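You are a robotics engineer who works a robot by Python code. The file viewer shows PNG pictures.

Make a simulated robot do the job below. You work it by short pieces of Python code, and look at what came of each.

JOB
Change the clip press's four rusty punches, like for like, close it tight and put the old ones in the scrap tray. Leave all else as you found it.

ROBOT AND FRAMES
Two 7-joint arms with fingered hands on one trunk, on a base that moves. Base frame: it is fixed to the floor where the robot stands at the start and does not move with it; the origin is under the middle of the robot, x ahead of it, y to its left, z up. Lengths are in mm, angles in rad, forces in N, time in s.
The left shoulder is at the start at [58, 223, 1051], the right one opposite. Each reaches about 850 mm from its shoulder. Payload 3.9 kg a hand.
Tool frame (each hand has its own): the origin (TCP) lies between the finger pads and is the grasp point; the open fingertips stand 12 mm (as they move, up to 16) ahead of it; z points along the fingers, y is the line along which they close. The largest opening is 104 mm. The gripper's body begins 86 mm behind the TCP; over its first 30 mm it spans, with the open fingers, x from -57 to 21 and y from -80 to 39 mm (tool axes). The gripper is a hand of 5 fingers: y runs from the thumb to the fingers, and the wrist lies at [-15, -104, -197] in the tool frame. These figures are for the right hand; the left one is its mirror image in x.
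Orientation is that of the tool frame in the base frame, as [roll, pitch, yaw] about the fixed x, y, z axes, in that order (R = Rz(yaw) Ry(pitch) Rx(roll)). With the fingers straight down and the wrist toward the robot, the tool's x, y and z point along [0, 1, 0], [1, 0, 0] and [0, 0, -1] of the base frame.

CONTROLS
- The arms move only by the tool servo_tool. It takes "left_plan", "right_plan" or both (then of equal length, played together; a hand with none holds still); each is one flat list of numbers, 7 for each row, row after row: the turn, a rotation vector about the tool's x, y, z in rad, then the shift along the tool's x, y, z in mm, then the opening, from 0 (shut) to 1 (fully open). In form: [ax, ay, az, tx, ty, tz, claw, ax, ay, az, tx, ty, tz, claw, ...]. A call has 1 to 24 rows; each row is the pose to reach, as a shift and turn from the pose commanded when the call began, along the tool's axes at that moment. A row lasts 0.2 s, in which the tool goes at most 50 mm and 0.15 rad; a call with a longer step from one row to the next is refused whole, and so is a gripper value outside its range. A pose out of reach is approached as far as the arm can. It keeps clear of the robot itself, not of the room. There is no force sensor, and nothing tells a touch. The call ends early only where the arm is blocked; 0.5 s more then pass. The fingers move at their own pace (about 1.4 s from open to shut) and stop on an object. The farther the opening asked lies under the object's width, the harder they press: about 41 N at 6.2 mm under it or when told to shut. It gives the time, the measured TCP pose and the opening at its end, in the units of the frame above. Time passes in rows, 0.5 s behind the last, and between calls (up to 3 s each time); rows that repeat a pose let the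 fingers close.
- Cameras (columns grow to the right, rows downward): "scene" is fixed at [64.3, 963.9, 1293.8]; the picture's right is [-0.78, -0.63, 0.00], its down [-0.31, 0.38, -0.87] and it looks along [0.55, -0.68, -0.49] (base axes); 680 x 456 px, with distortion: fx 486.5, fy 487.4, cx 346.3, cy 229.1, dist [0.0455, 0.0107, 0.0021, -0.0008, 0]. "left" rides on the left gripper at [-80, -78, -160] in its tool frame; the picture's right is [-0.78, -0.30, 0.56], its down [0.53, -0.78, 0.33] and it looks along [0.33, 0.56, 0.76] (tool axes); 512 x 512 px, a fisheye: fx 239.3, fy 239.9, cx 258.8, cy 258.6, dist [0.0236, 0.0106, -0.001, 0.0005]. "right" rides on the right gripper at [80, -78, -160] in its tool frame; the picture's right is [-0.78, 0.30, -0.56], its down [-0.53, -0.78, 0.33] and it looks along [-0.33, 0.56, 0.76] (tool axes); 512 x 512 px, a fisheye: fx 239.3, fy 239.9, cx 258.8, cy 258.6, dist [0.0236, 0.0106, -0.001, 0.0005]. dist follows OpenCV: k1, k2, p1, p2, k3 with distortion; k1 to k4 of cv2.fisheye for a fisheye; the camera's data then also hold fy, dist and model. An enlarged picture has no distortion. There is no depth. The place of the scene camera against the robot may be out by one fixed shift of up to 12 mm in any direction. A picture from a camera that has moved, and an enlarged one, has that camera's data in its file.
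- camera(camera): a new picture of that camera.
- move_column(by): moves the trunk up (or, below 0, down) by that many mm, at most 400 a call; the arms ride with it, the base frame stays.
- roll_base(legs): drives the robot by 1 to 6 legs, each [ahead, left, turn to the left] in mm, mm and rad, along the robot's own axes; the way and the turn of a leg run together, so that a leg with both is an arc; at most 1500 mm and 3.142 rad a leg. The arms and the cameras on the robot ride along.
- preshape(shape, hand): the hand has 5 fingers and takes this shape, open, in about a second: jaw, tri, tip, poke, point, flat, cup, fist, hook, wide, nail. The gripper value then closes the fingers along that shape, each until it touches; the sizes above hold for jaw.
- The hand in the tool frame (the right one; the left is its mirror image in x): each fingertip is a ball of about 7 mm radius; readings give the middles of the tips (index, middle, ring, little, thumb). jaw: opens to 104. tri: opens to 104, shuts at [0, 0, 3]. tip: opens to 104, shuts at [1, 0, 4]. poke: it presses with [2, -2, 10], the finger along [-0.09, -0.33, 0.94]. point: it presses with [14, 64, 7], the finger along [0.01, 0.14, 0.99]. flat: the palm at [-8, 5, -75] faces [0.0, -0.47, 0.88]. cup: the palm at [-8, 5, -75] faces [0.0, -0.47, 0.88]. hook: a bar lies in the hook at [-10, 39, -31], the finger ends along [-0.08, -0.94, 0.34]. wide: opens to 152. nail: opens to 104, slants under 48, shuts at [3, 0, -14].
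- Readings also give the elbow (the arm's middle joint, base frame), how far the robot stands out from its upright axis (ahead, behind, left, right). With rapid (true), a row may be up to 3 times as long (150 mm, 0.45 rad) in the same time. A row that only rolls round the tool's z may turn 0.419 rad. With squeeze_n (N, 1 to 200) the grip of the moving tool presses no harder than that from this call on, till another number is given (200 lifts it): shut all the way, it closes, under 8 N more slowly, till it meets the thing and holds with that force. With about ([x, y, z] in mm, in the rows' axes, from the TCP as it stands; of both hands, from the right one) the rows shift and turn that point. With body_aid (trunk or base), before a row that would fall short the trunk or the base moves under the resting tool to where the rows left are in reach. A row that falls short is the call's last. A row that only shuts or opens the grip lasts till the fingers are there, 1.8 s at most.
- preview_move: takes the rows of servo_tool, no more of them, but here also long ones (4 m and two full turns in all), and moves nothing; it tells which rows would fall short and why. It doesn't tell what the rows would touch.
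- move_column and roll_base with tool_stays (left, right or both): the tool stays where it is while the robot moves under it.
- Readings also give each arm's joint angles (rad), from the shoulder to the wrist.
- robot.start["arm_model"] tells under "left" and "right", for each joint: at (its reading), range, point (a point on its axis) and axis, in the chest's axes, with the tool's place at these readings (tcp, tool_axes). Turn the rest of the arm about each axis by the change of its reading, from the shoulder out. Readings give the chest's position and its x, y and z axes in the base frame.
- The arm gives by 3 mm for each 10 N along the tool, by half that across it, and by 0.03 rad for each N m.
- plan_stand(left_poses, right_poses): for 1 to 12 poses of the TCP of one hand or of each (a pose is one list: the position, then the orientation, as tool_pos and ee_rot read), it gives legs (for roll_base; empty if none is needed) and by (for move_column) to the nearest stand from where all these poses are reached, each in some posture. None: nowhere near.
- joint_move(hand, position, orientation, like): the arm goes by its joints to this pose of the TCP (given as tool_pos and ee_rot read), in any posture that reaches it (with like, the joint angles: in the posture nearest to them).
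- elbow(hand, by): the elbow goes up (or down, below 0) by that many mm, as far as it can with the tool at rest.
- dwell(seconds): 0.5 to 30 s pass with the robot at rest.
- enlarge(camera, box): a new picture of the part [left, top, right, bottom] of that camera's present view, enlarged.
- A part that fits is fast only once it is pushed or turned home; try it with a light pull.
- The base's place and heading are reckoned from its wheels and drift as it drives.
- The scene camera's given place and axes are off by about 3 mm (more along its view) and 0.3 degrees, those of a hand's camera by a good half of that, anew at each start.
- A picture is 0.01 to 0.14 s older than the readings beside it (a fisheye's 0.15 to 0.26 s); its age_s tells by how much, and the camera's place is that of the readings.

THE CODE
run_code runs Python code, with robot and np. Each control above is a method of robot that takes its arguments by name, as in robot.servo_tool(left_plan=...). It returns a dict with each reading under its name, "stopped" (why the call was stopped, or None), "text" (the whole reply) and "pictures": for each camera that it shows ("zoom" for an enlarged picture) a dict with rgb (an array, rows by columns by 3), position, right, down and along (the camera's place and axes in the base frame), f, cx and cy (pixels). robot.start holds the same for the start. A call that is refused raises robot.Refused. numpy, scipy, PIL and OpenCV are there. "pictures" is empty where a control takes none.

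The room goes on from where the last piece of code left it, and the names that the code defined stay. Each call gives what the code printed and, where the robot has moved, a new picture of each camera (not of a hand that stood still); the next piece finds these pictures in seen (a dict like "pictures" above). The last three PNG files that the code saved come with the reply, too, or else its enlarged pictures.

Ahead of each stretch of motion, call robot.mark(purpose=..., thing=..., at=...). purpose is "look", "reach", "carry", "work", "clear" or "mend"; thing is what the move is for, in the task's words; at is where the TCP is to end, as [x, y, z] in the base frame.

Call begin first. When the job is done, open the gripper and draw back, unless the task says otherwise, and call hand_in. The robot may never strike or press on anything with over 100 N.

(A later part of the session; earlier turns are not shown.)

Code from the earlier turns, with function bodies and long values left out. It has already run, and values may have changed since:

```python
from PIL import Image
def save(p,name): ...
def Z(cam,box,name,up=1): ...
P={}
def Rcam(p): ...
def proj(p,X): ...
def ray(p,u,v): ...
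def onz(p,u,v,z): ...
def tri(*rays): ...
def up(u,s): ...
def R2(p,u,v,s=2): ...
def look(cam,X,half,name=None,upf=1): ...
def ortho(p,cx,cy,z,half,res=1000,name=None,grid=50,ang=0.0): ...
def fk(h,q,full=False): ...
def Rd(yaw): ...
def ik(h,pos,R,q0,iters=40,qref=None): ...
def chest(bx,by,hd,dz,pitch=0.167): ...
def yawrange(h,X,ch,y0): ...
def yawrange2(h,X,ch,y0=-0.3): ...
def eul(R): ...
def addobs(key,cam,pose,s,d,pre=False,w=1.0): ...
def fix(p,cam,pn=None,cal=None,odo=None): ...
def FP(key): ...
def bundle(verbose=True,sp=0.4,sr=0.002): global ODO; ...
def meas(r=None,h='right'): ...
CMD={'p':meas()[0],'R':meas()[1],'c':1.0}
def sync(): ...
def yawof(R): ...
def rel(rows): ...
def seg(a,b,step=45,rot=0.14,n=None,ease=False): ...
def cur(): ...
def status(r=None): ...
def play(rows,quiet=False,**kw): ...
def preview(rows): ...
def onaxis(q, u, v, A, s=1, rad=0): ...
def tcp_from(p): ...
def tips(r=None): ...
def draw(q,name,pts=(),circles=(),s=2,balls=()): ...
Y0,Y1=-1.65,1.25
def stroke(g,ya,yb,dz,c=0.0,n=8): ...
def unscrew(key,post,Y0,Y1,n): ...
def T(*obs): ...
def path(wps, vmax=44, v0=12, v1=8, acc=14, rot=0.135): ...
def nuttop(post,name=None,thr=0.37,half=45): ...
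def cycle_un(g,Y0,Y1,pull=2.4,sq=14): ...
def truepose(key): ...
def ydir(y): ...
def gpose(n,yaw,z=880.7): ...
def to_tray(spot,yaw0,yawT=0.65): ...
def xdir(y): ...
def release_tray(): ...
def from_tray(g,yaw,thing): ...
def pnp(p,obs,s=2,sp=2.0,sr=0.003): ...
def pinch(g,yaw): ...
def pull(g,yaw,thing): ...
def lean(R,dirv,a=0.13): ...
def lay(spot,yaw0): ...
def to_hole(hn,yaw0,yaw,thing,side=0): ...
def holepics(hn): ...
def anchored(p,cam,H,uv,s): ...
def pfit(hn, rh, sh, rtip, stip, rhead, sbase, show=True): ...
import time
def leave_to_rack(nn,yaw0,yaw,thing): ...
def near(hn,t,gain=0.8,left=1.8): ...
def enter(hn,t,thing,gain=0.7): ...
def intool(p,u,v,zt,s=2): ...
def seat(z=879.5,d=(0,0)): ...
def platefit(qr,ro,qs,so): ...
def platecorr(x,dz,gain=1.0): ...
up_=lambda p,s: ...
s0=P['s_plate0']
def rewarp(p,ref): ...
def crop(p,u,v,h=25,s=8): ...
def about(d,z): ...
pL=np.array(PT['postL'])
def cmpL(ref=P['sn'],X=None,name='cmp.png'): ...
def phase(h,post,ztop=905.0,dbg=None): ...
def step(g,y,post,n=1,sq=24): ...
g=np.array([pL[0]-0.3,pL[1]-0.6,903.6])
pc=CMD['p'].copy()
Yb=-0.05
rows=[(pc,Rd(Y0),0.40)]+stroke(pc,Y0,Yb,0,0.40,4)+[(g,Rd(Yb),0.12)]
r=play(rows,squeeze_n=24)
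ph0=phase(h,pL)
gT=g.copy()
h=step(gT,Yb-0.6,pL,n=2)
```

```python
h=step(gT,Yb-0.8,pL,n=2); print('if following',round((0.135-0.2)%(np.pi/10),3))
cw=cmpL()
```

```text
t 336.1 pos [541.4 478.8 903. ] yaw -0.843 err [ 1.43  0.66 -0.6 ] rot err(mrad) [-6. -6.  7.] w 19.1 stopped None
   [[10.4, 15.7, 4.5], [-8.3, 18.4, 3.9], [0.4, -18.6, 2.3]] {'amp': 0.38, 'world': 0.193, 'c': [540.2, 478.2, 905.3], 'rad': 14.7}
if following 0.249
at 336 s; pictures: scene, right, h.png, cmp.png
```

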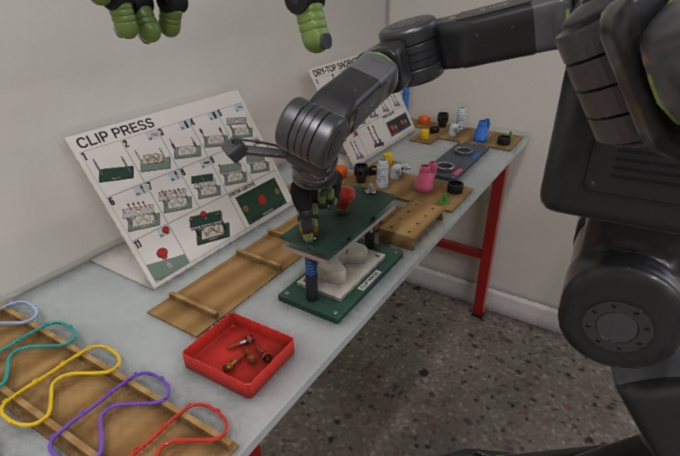

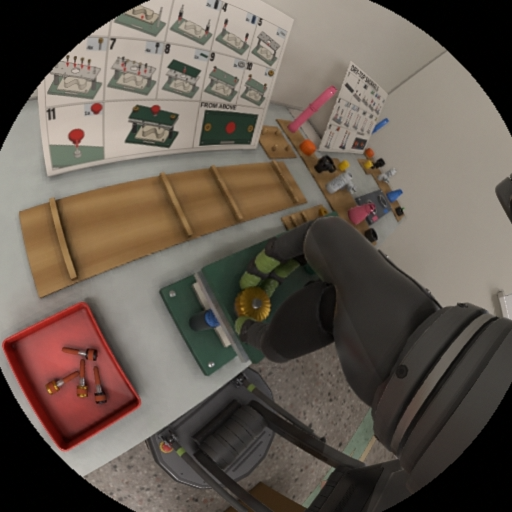

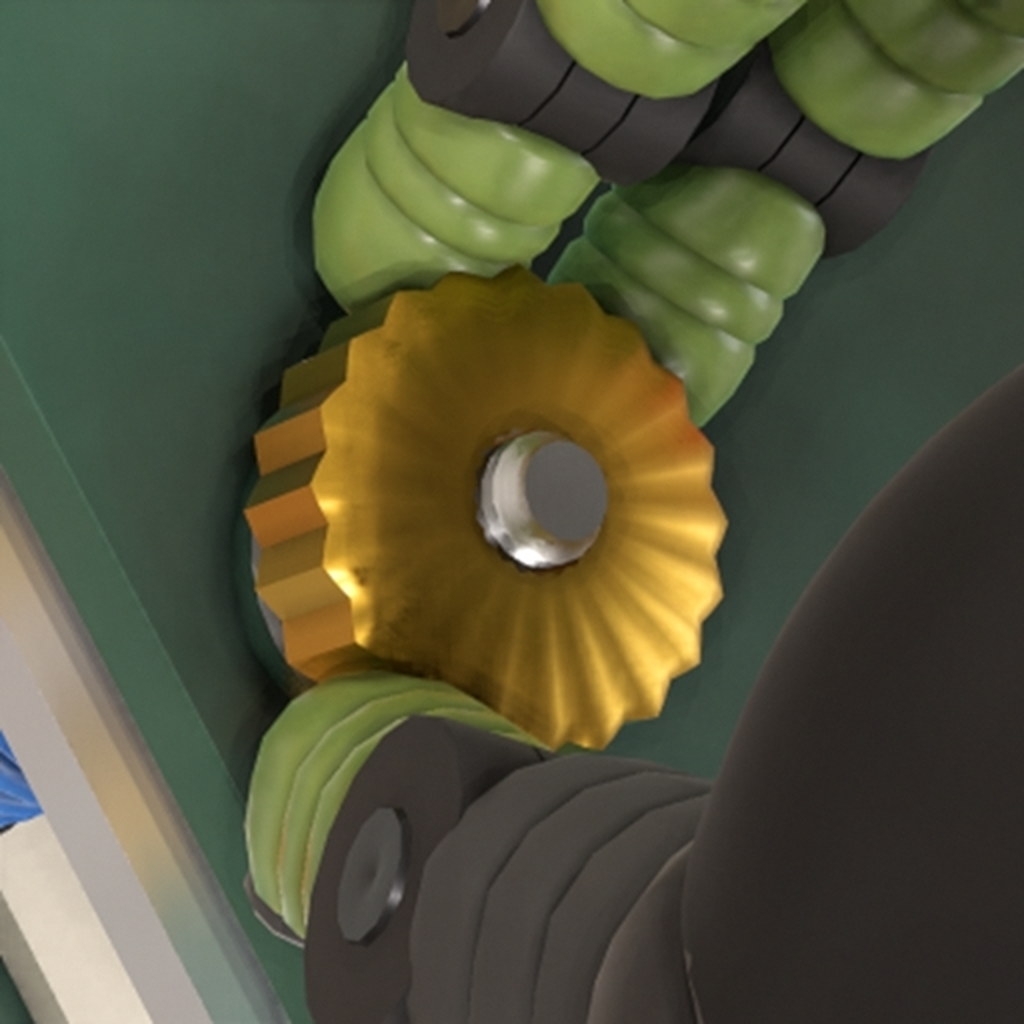

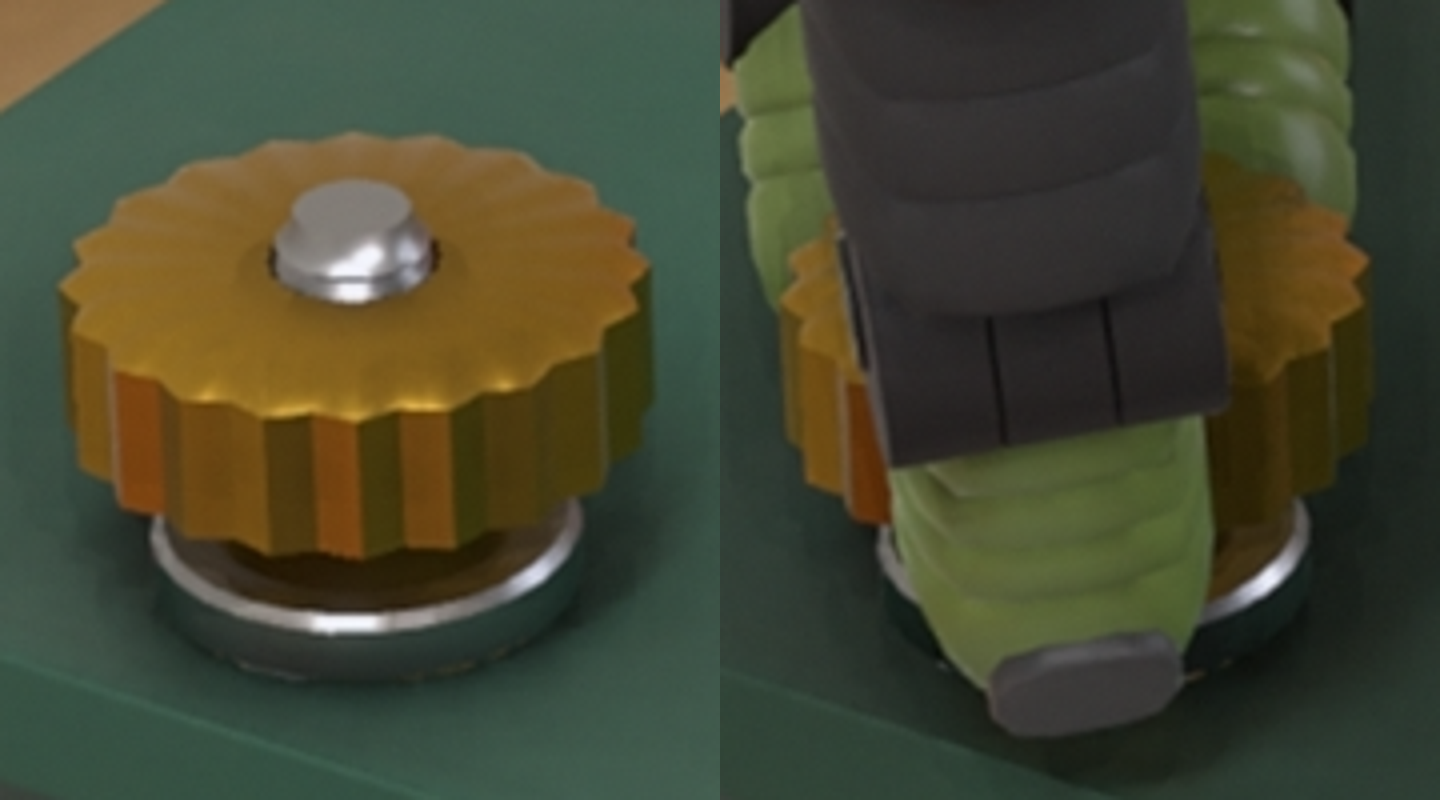

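```python
h=step(gT,Yb-1.0,pL,n=2); print('if following',round((0.193-0.2)%(np.pi/10),3))
```

```text
t 337.0 pos [540.3 480.5 902.8] yaw -1.046 err [ 0.33  2.36 -0.8 ] rot err(mrad) [-4. -7.  4.] w 19.3 stopped None
   [[10.4, 15.7, 4.5], [-8.3, 18.4, 3.9], [0.9, -19.3, 2.3]] {'amp': 0.38, 'world': 0.293, 'c': [539.5, 477.3, 905.3], 'rad': 14.61}
if following 0.307
at 337 s; pictures: scene, right, h.png
```

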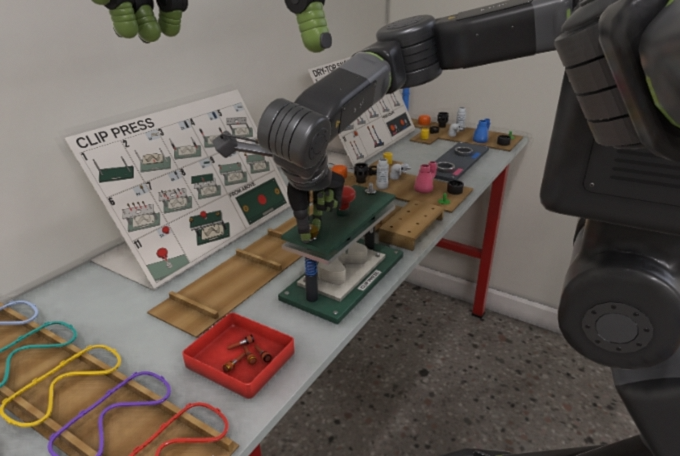

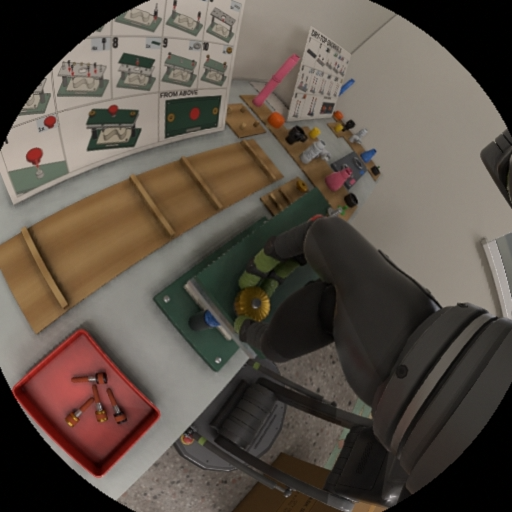

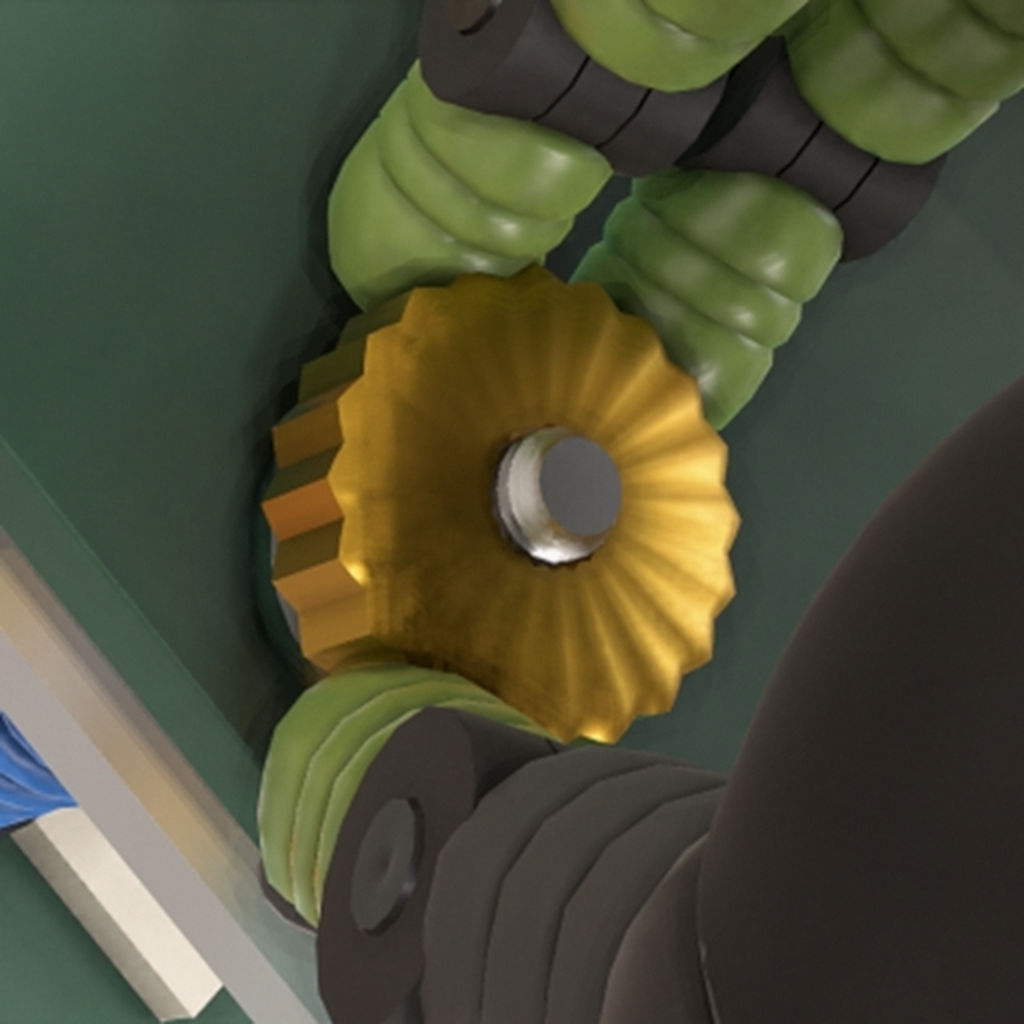

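```python
cw=cmpL()
ref=P['sn']
Image.fromarray(np.vstack([ref['rgb'],cw['rgb']])).resize((1020,1365),Image.LANCZOS).save('full.png')
c=look('scene',[553,378,880],110,'c.png',1.6)
```

```text
at 337 s; pictures: cmp.png, full.png, c.png
```

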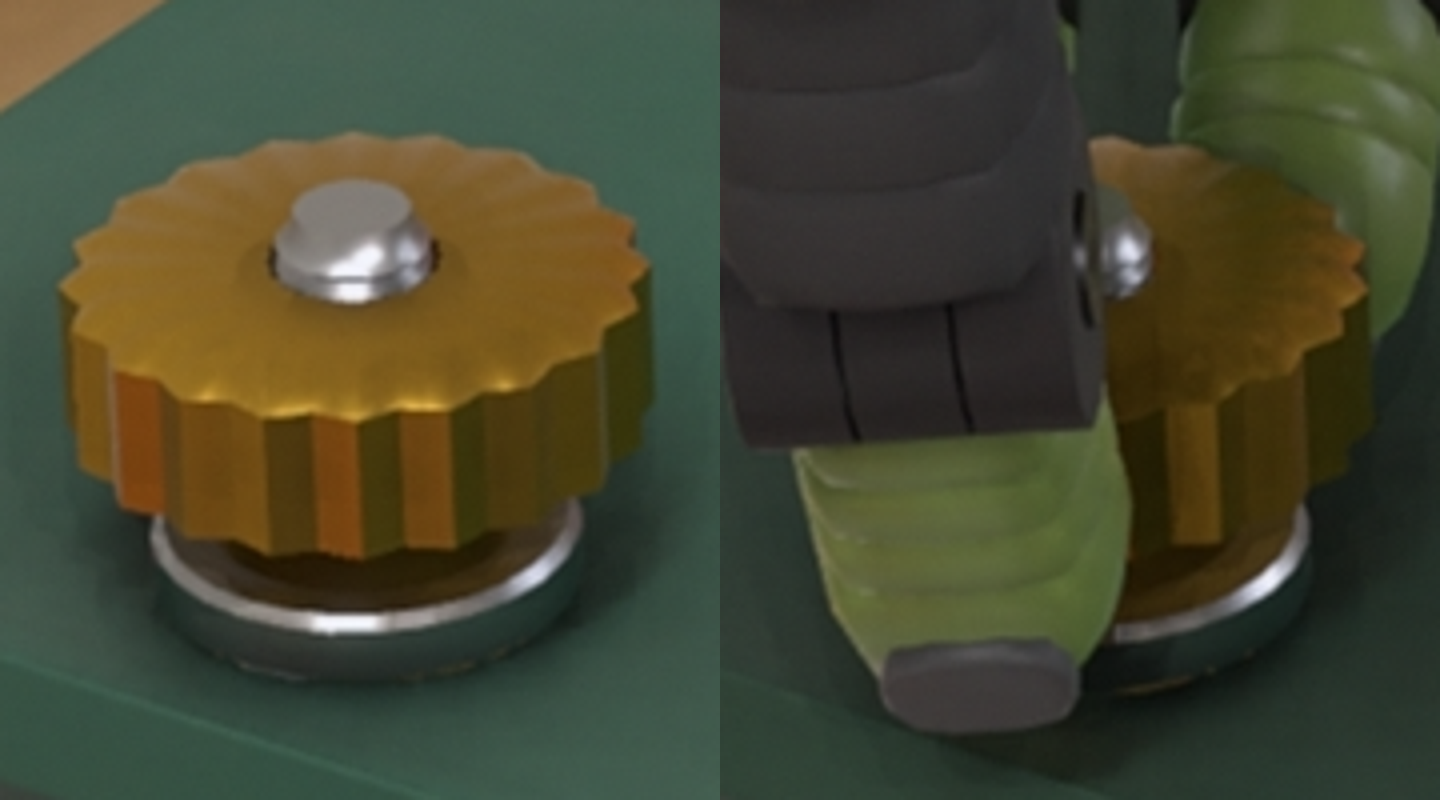

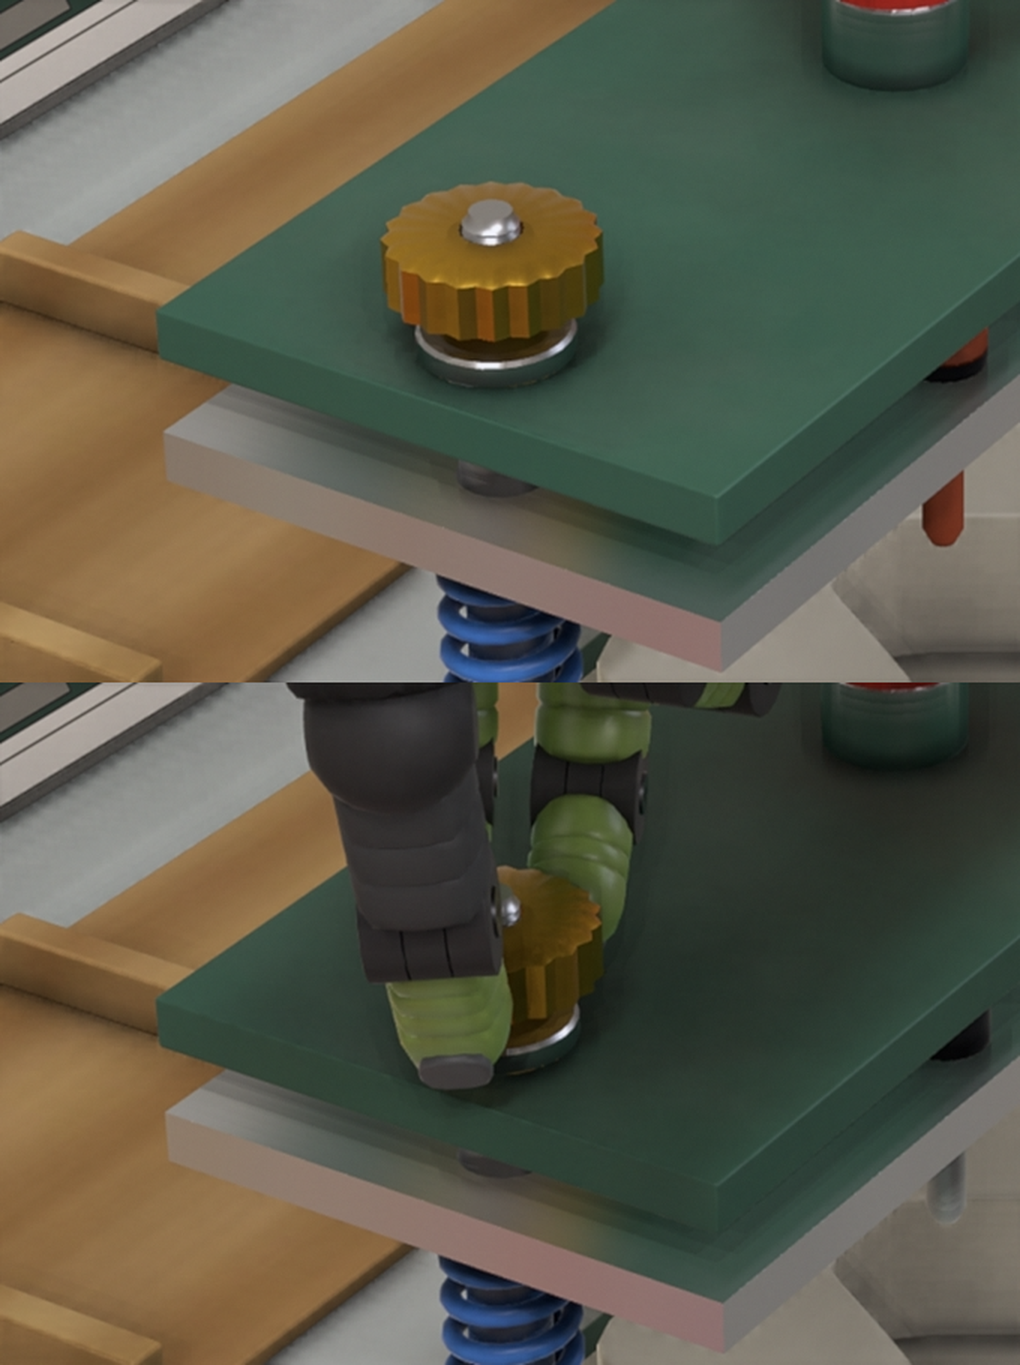

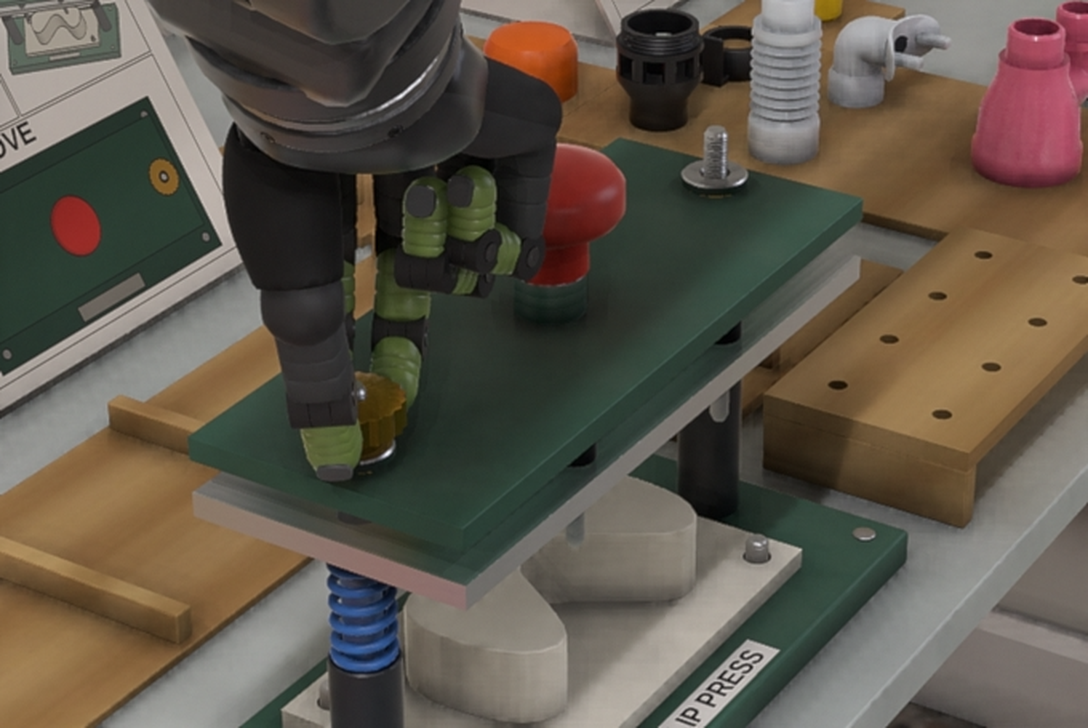

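```python
h=step(gT,Yb-1.25,pL,n=2); print('if following',round((0.293-0.25)%(np.pi/10),3))
cw=cmpL()
```

```text
t 337.8 pos [540.5 480.5 903. ] yaw -1.293 err [ 0.53  2.36 -0.6 ] rot err(mrad) [-4. -2.  7.] w 19.3 stopped None
   [[10.4, 15.7, 4.5], [-8.3, 18.4, 3.9], [-0.5, -19.1, 2.1]] {'amp': 0.38, 'world': 0.045, 'c': [540.4, 478.0, 905.3], 'rad': 14.6}
if following 0.043
at 338 s; pictures: scene, right, h.png, cmp.png
```

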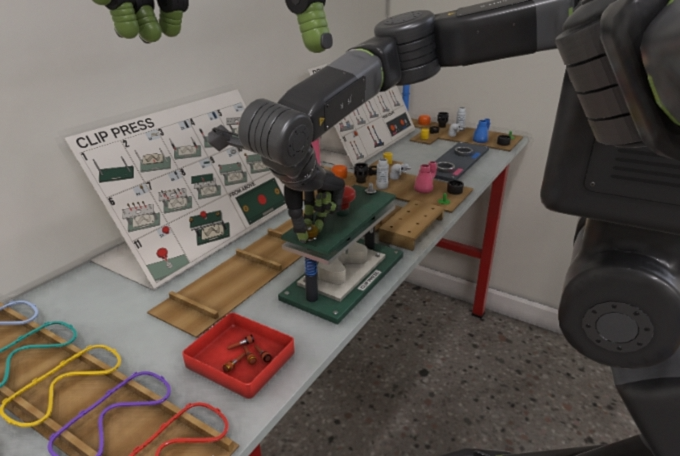

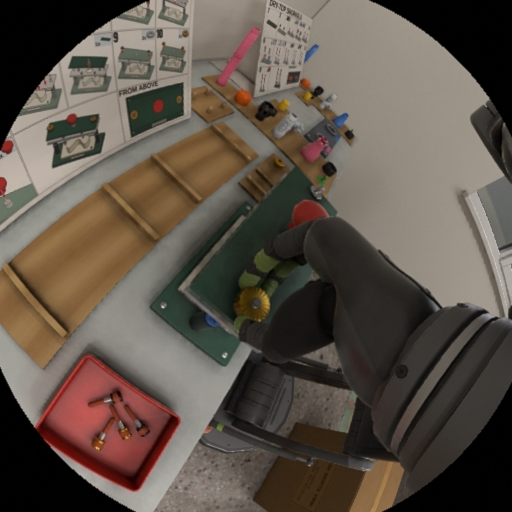

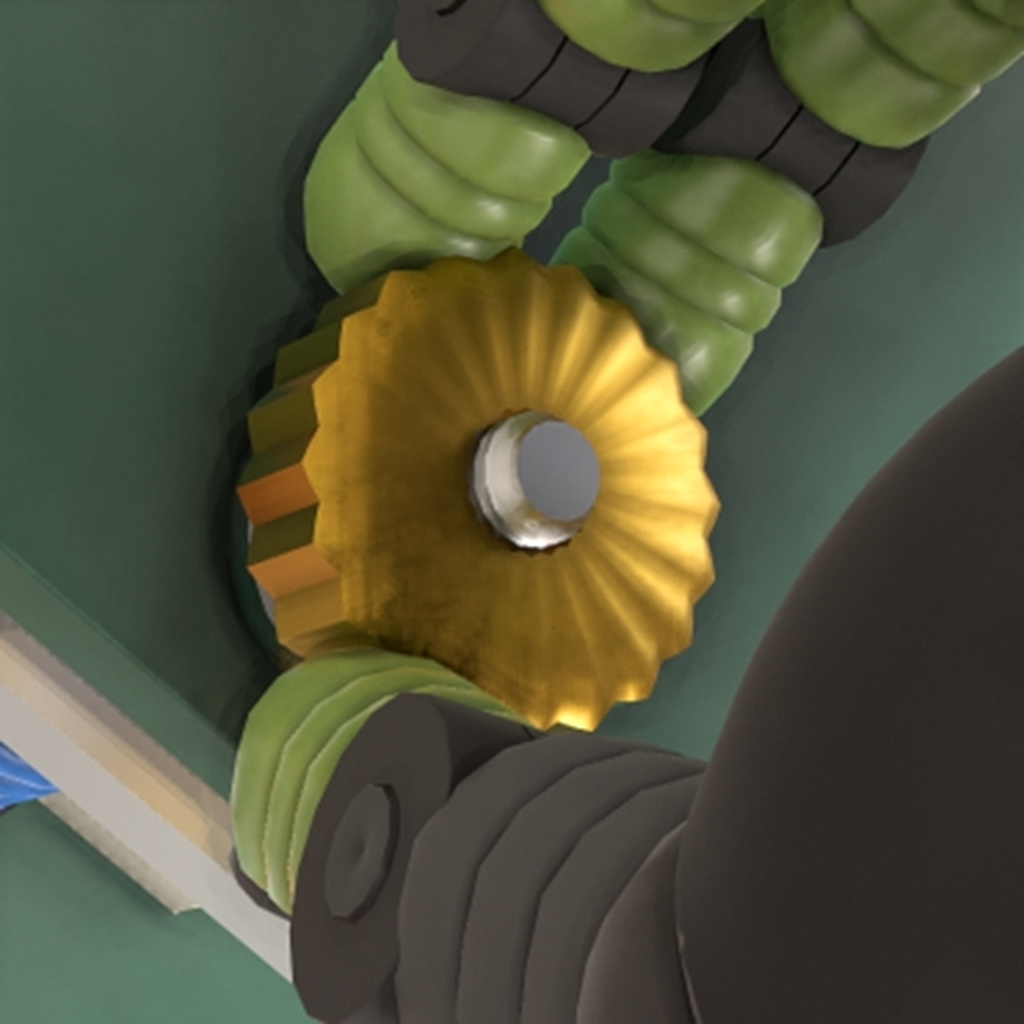

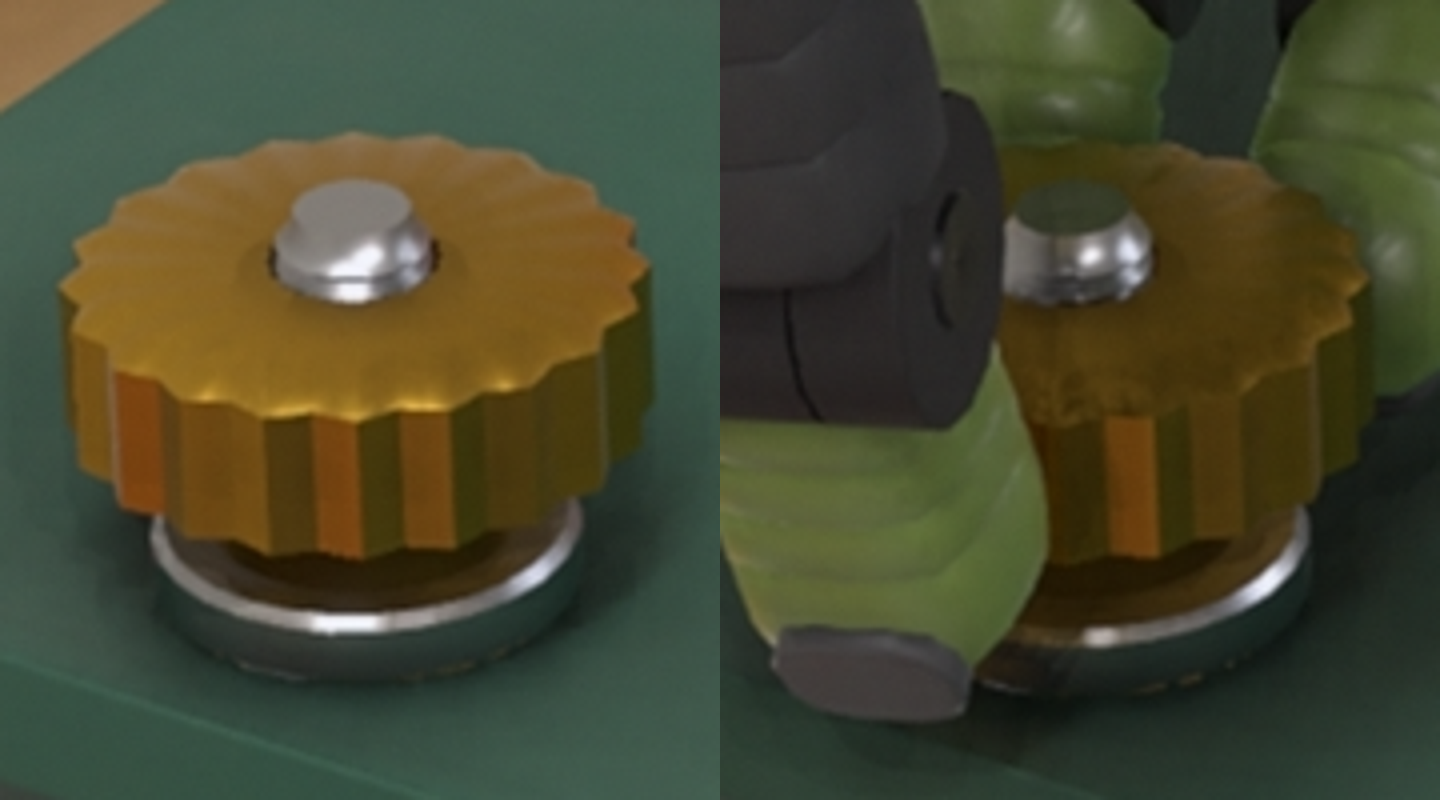

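```python
h=step(gT,-1.7,pL,n=2); print('if following',round((0.045-0.4)%(np.pi/10),3))
cw=cmpL()
```

```text
t 338.5 pos [540.7 480.5 902.7] yaw -1.698 err [ 0.73  2.36 -0.9 ] rot err(mrad) [-9. -5.  2.] w 19.3 stopped None
   [[10.6, 16.1, 3.6], [-8.3, 18.4, 3.9], [1.3, -17.7, 1.2]] {'amp': 0.38, 'world': 0.281, 'c': [539.0, 478.4, 905.3], 'rad': 14.39}
if following 0.273
at 339 s; pictures: scene, right, h.png, cmp.png
```

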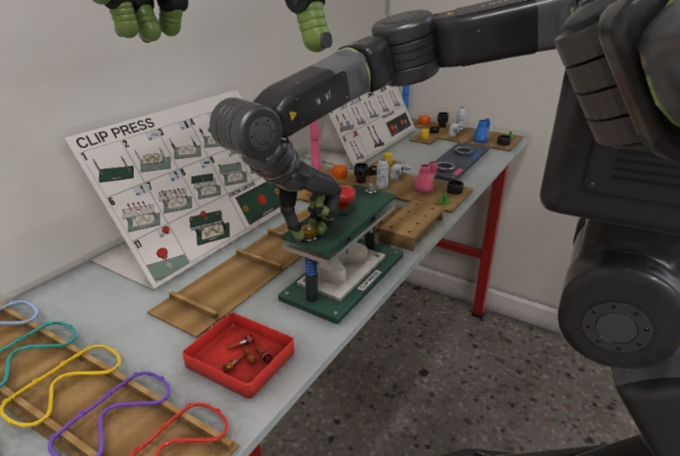

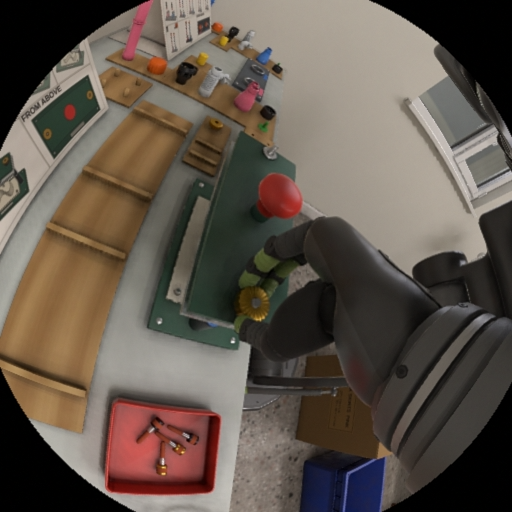

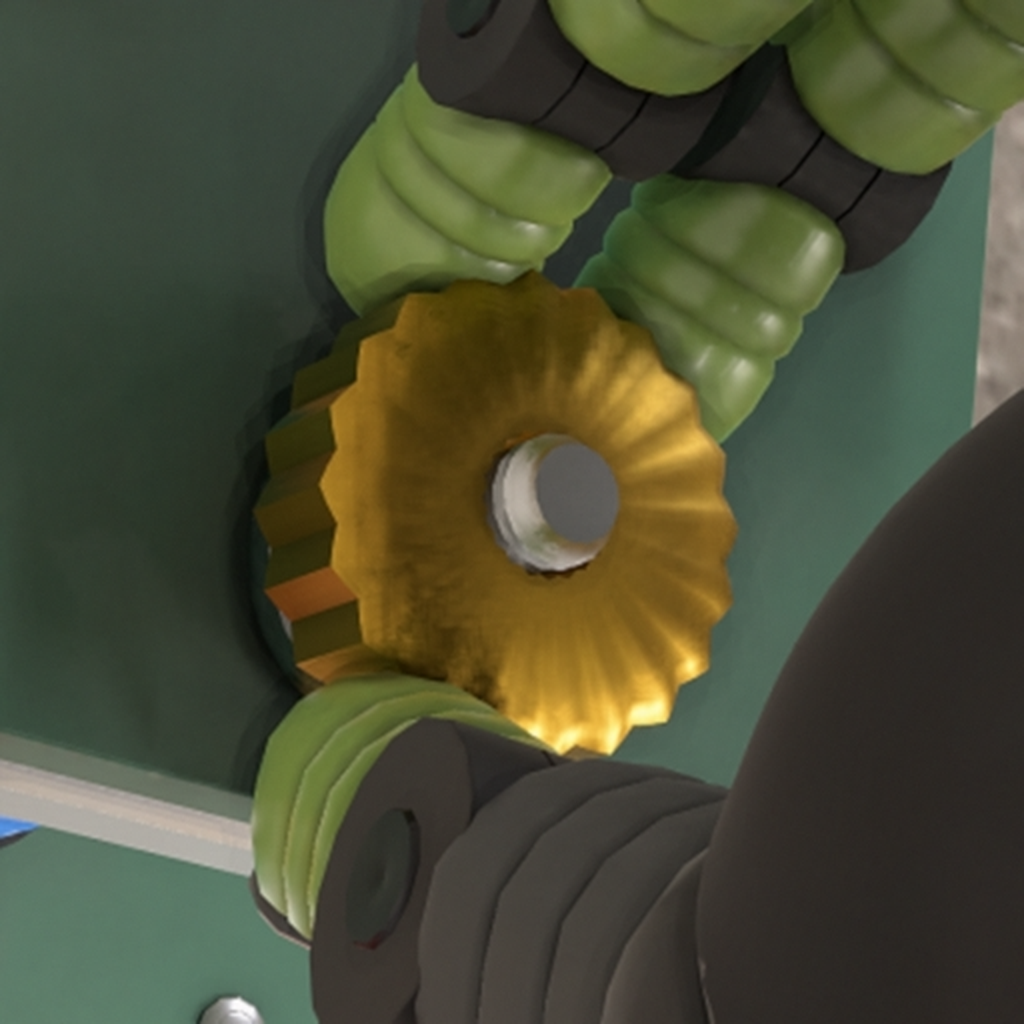

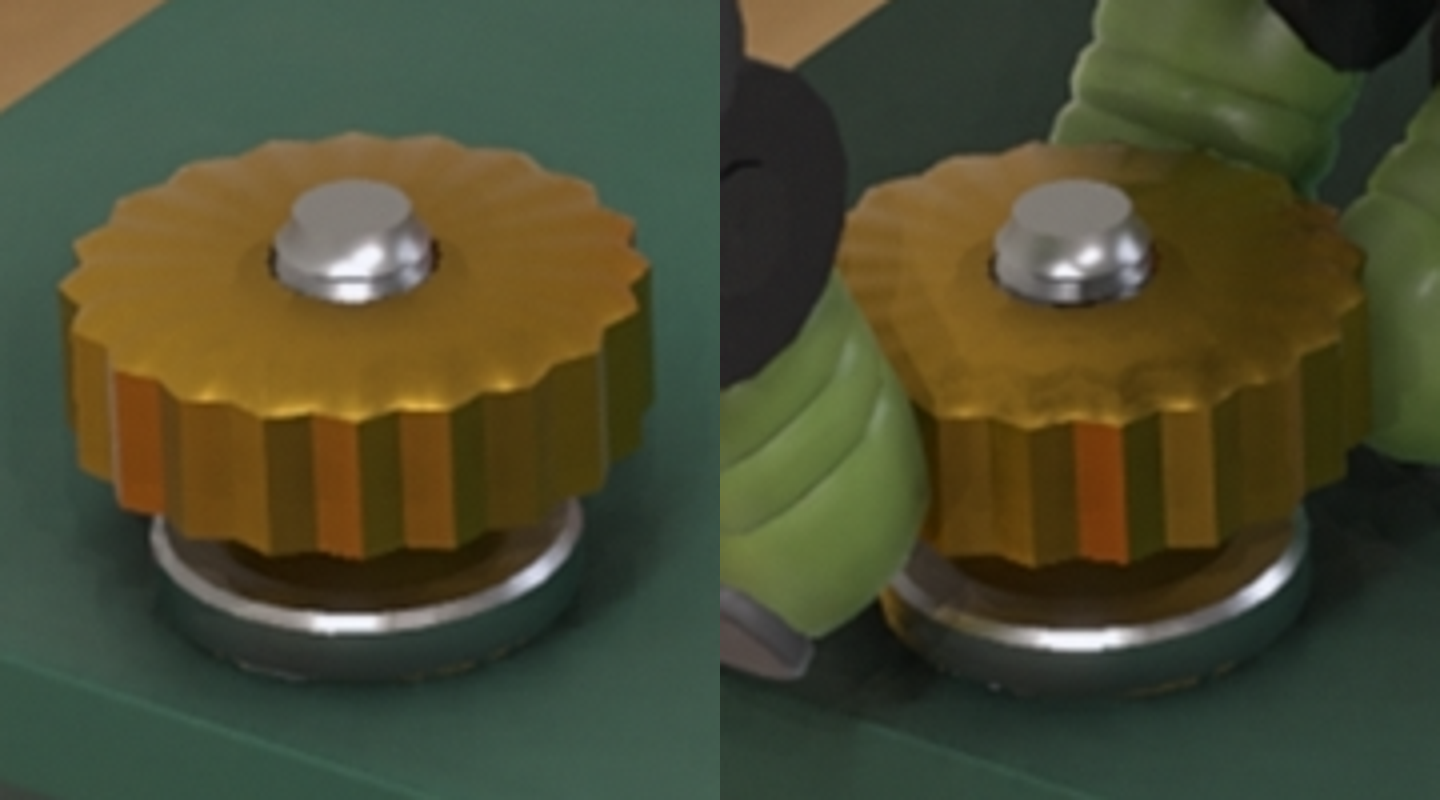

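```python
cw=rewarp(look('scene',[553,378,895],97),s0); up_(cw,1.6).save('c.png')
rows=[np.hstack([crop(p,u,v,28,6) for u,v in ((150,530),(455,640),(905,265),(744,185))]) for p in (s0,cw)]
Image.fromarray(np.vstack(rows)).save('cmp.png')
cr=rewarp(look('scene',[566,277,900],45),P['sR_tight'])
Image.fromarray(np.vstack([P['sR_tight']['rgb'],cr['rgb']])).resize((1020,1365),Image.LANCZOS).save('full.png')
```

```text
at 339 s; pictures: c.png, cmp.png, full.png
```

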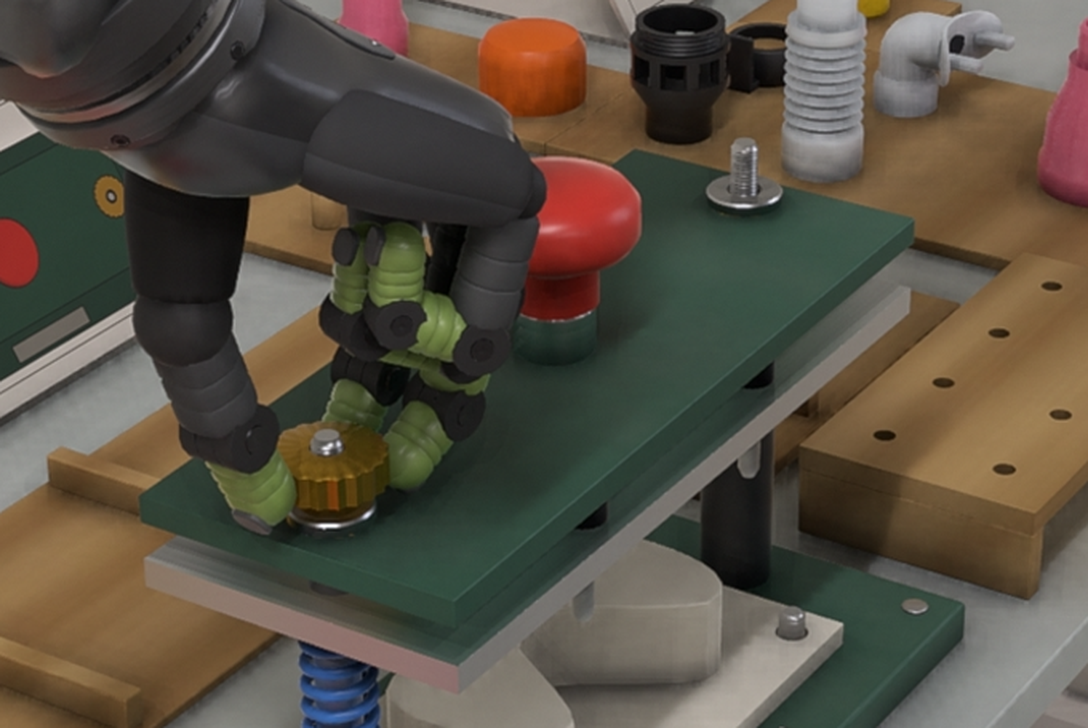

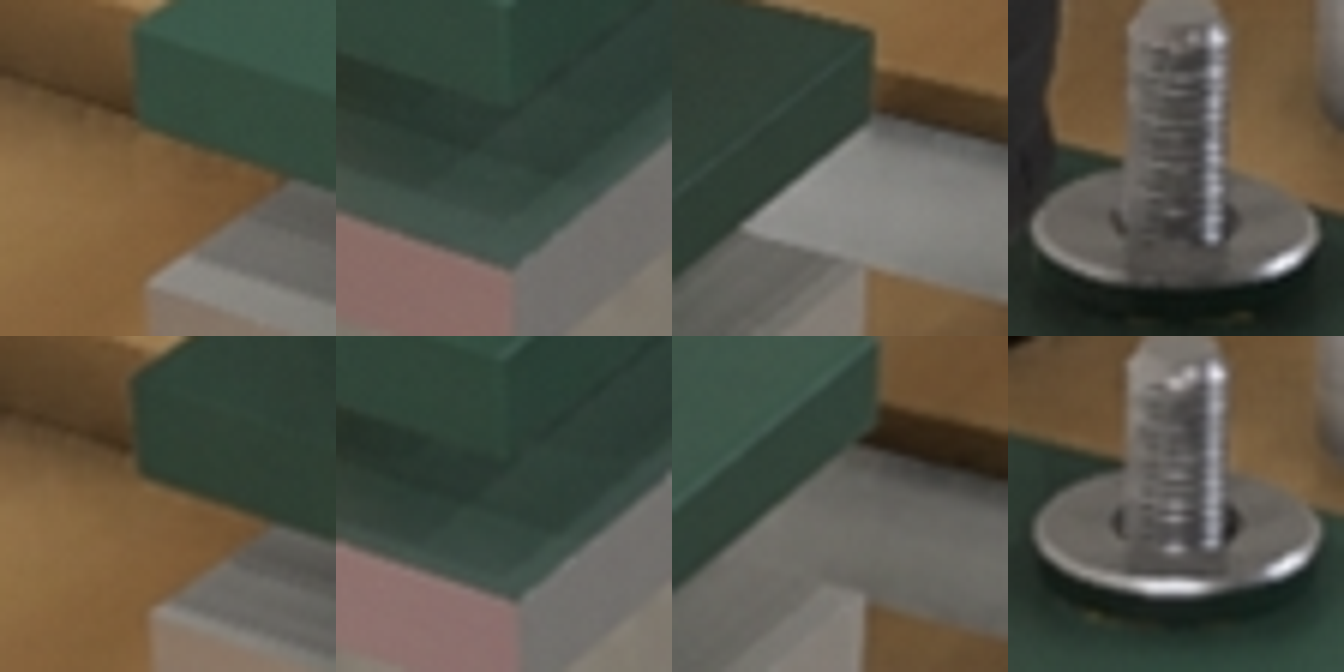

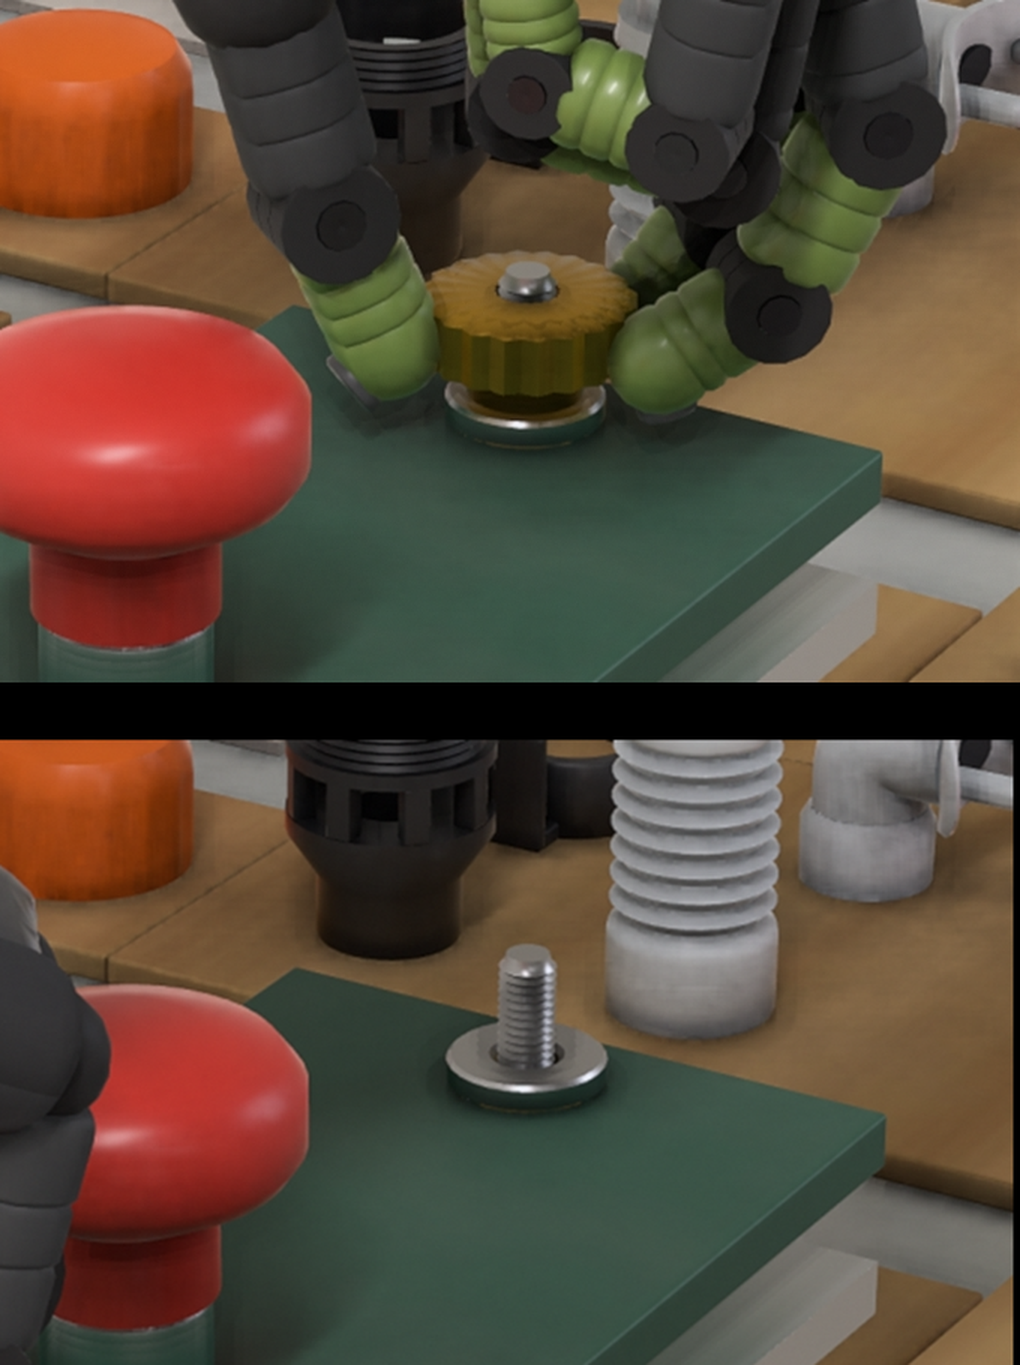

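```python
robot.mark(purpose='mend',thing='thumb nut',at=list(gT))
r=play(stroke(gT,-1.7,0.5,0.4,0.12,6),squeeze_n=24); print(np.array(r['right_fingertips'])[[0,1,4]].tolist())
time.sleep(0.8)
cw=cmpL()
cr=rewarp(look('scene',[566,277,905],45),P['sR_tight'])
Image.fromarray(np.vstack([P['sR_tight']['rgb'],cr['rgb']])).resize((1020,1365),Image.LANCZOS).save('full.png')
```

```text
t 340.2 pos [540.1 480.3 903.3] yaw 0.504 err [ 0.13  2.16 -0.7 ] rot err(mrad) [-7. -6.  4.] w 19.4 stopped None
[[8.8, 16.4, 3.9], [-9.1, 16.8, 3.7], [2.4, -19.4, 3.4]]
at 340 s; pictures: scene, right, cmp.png, full.png
```

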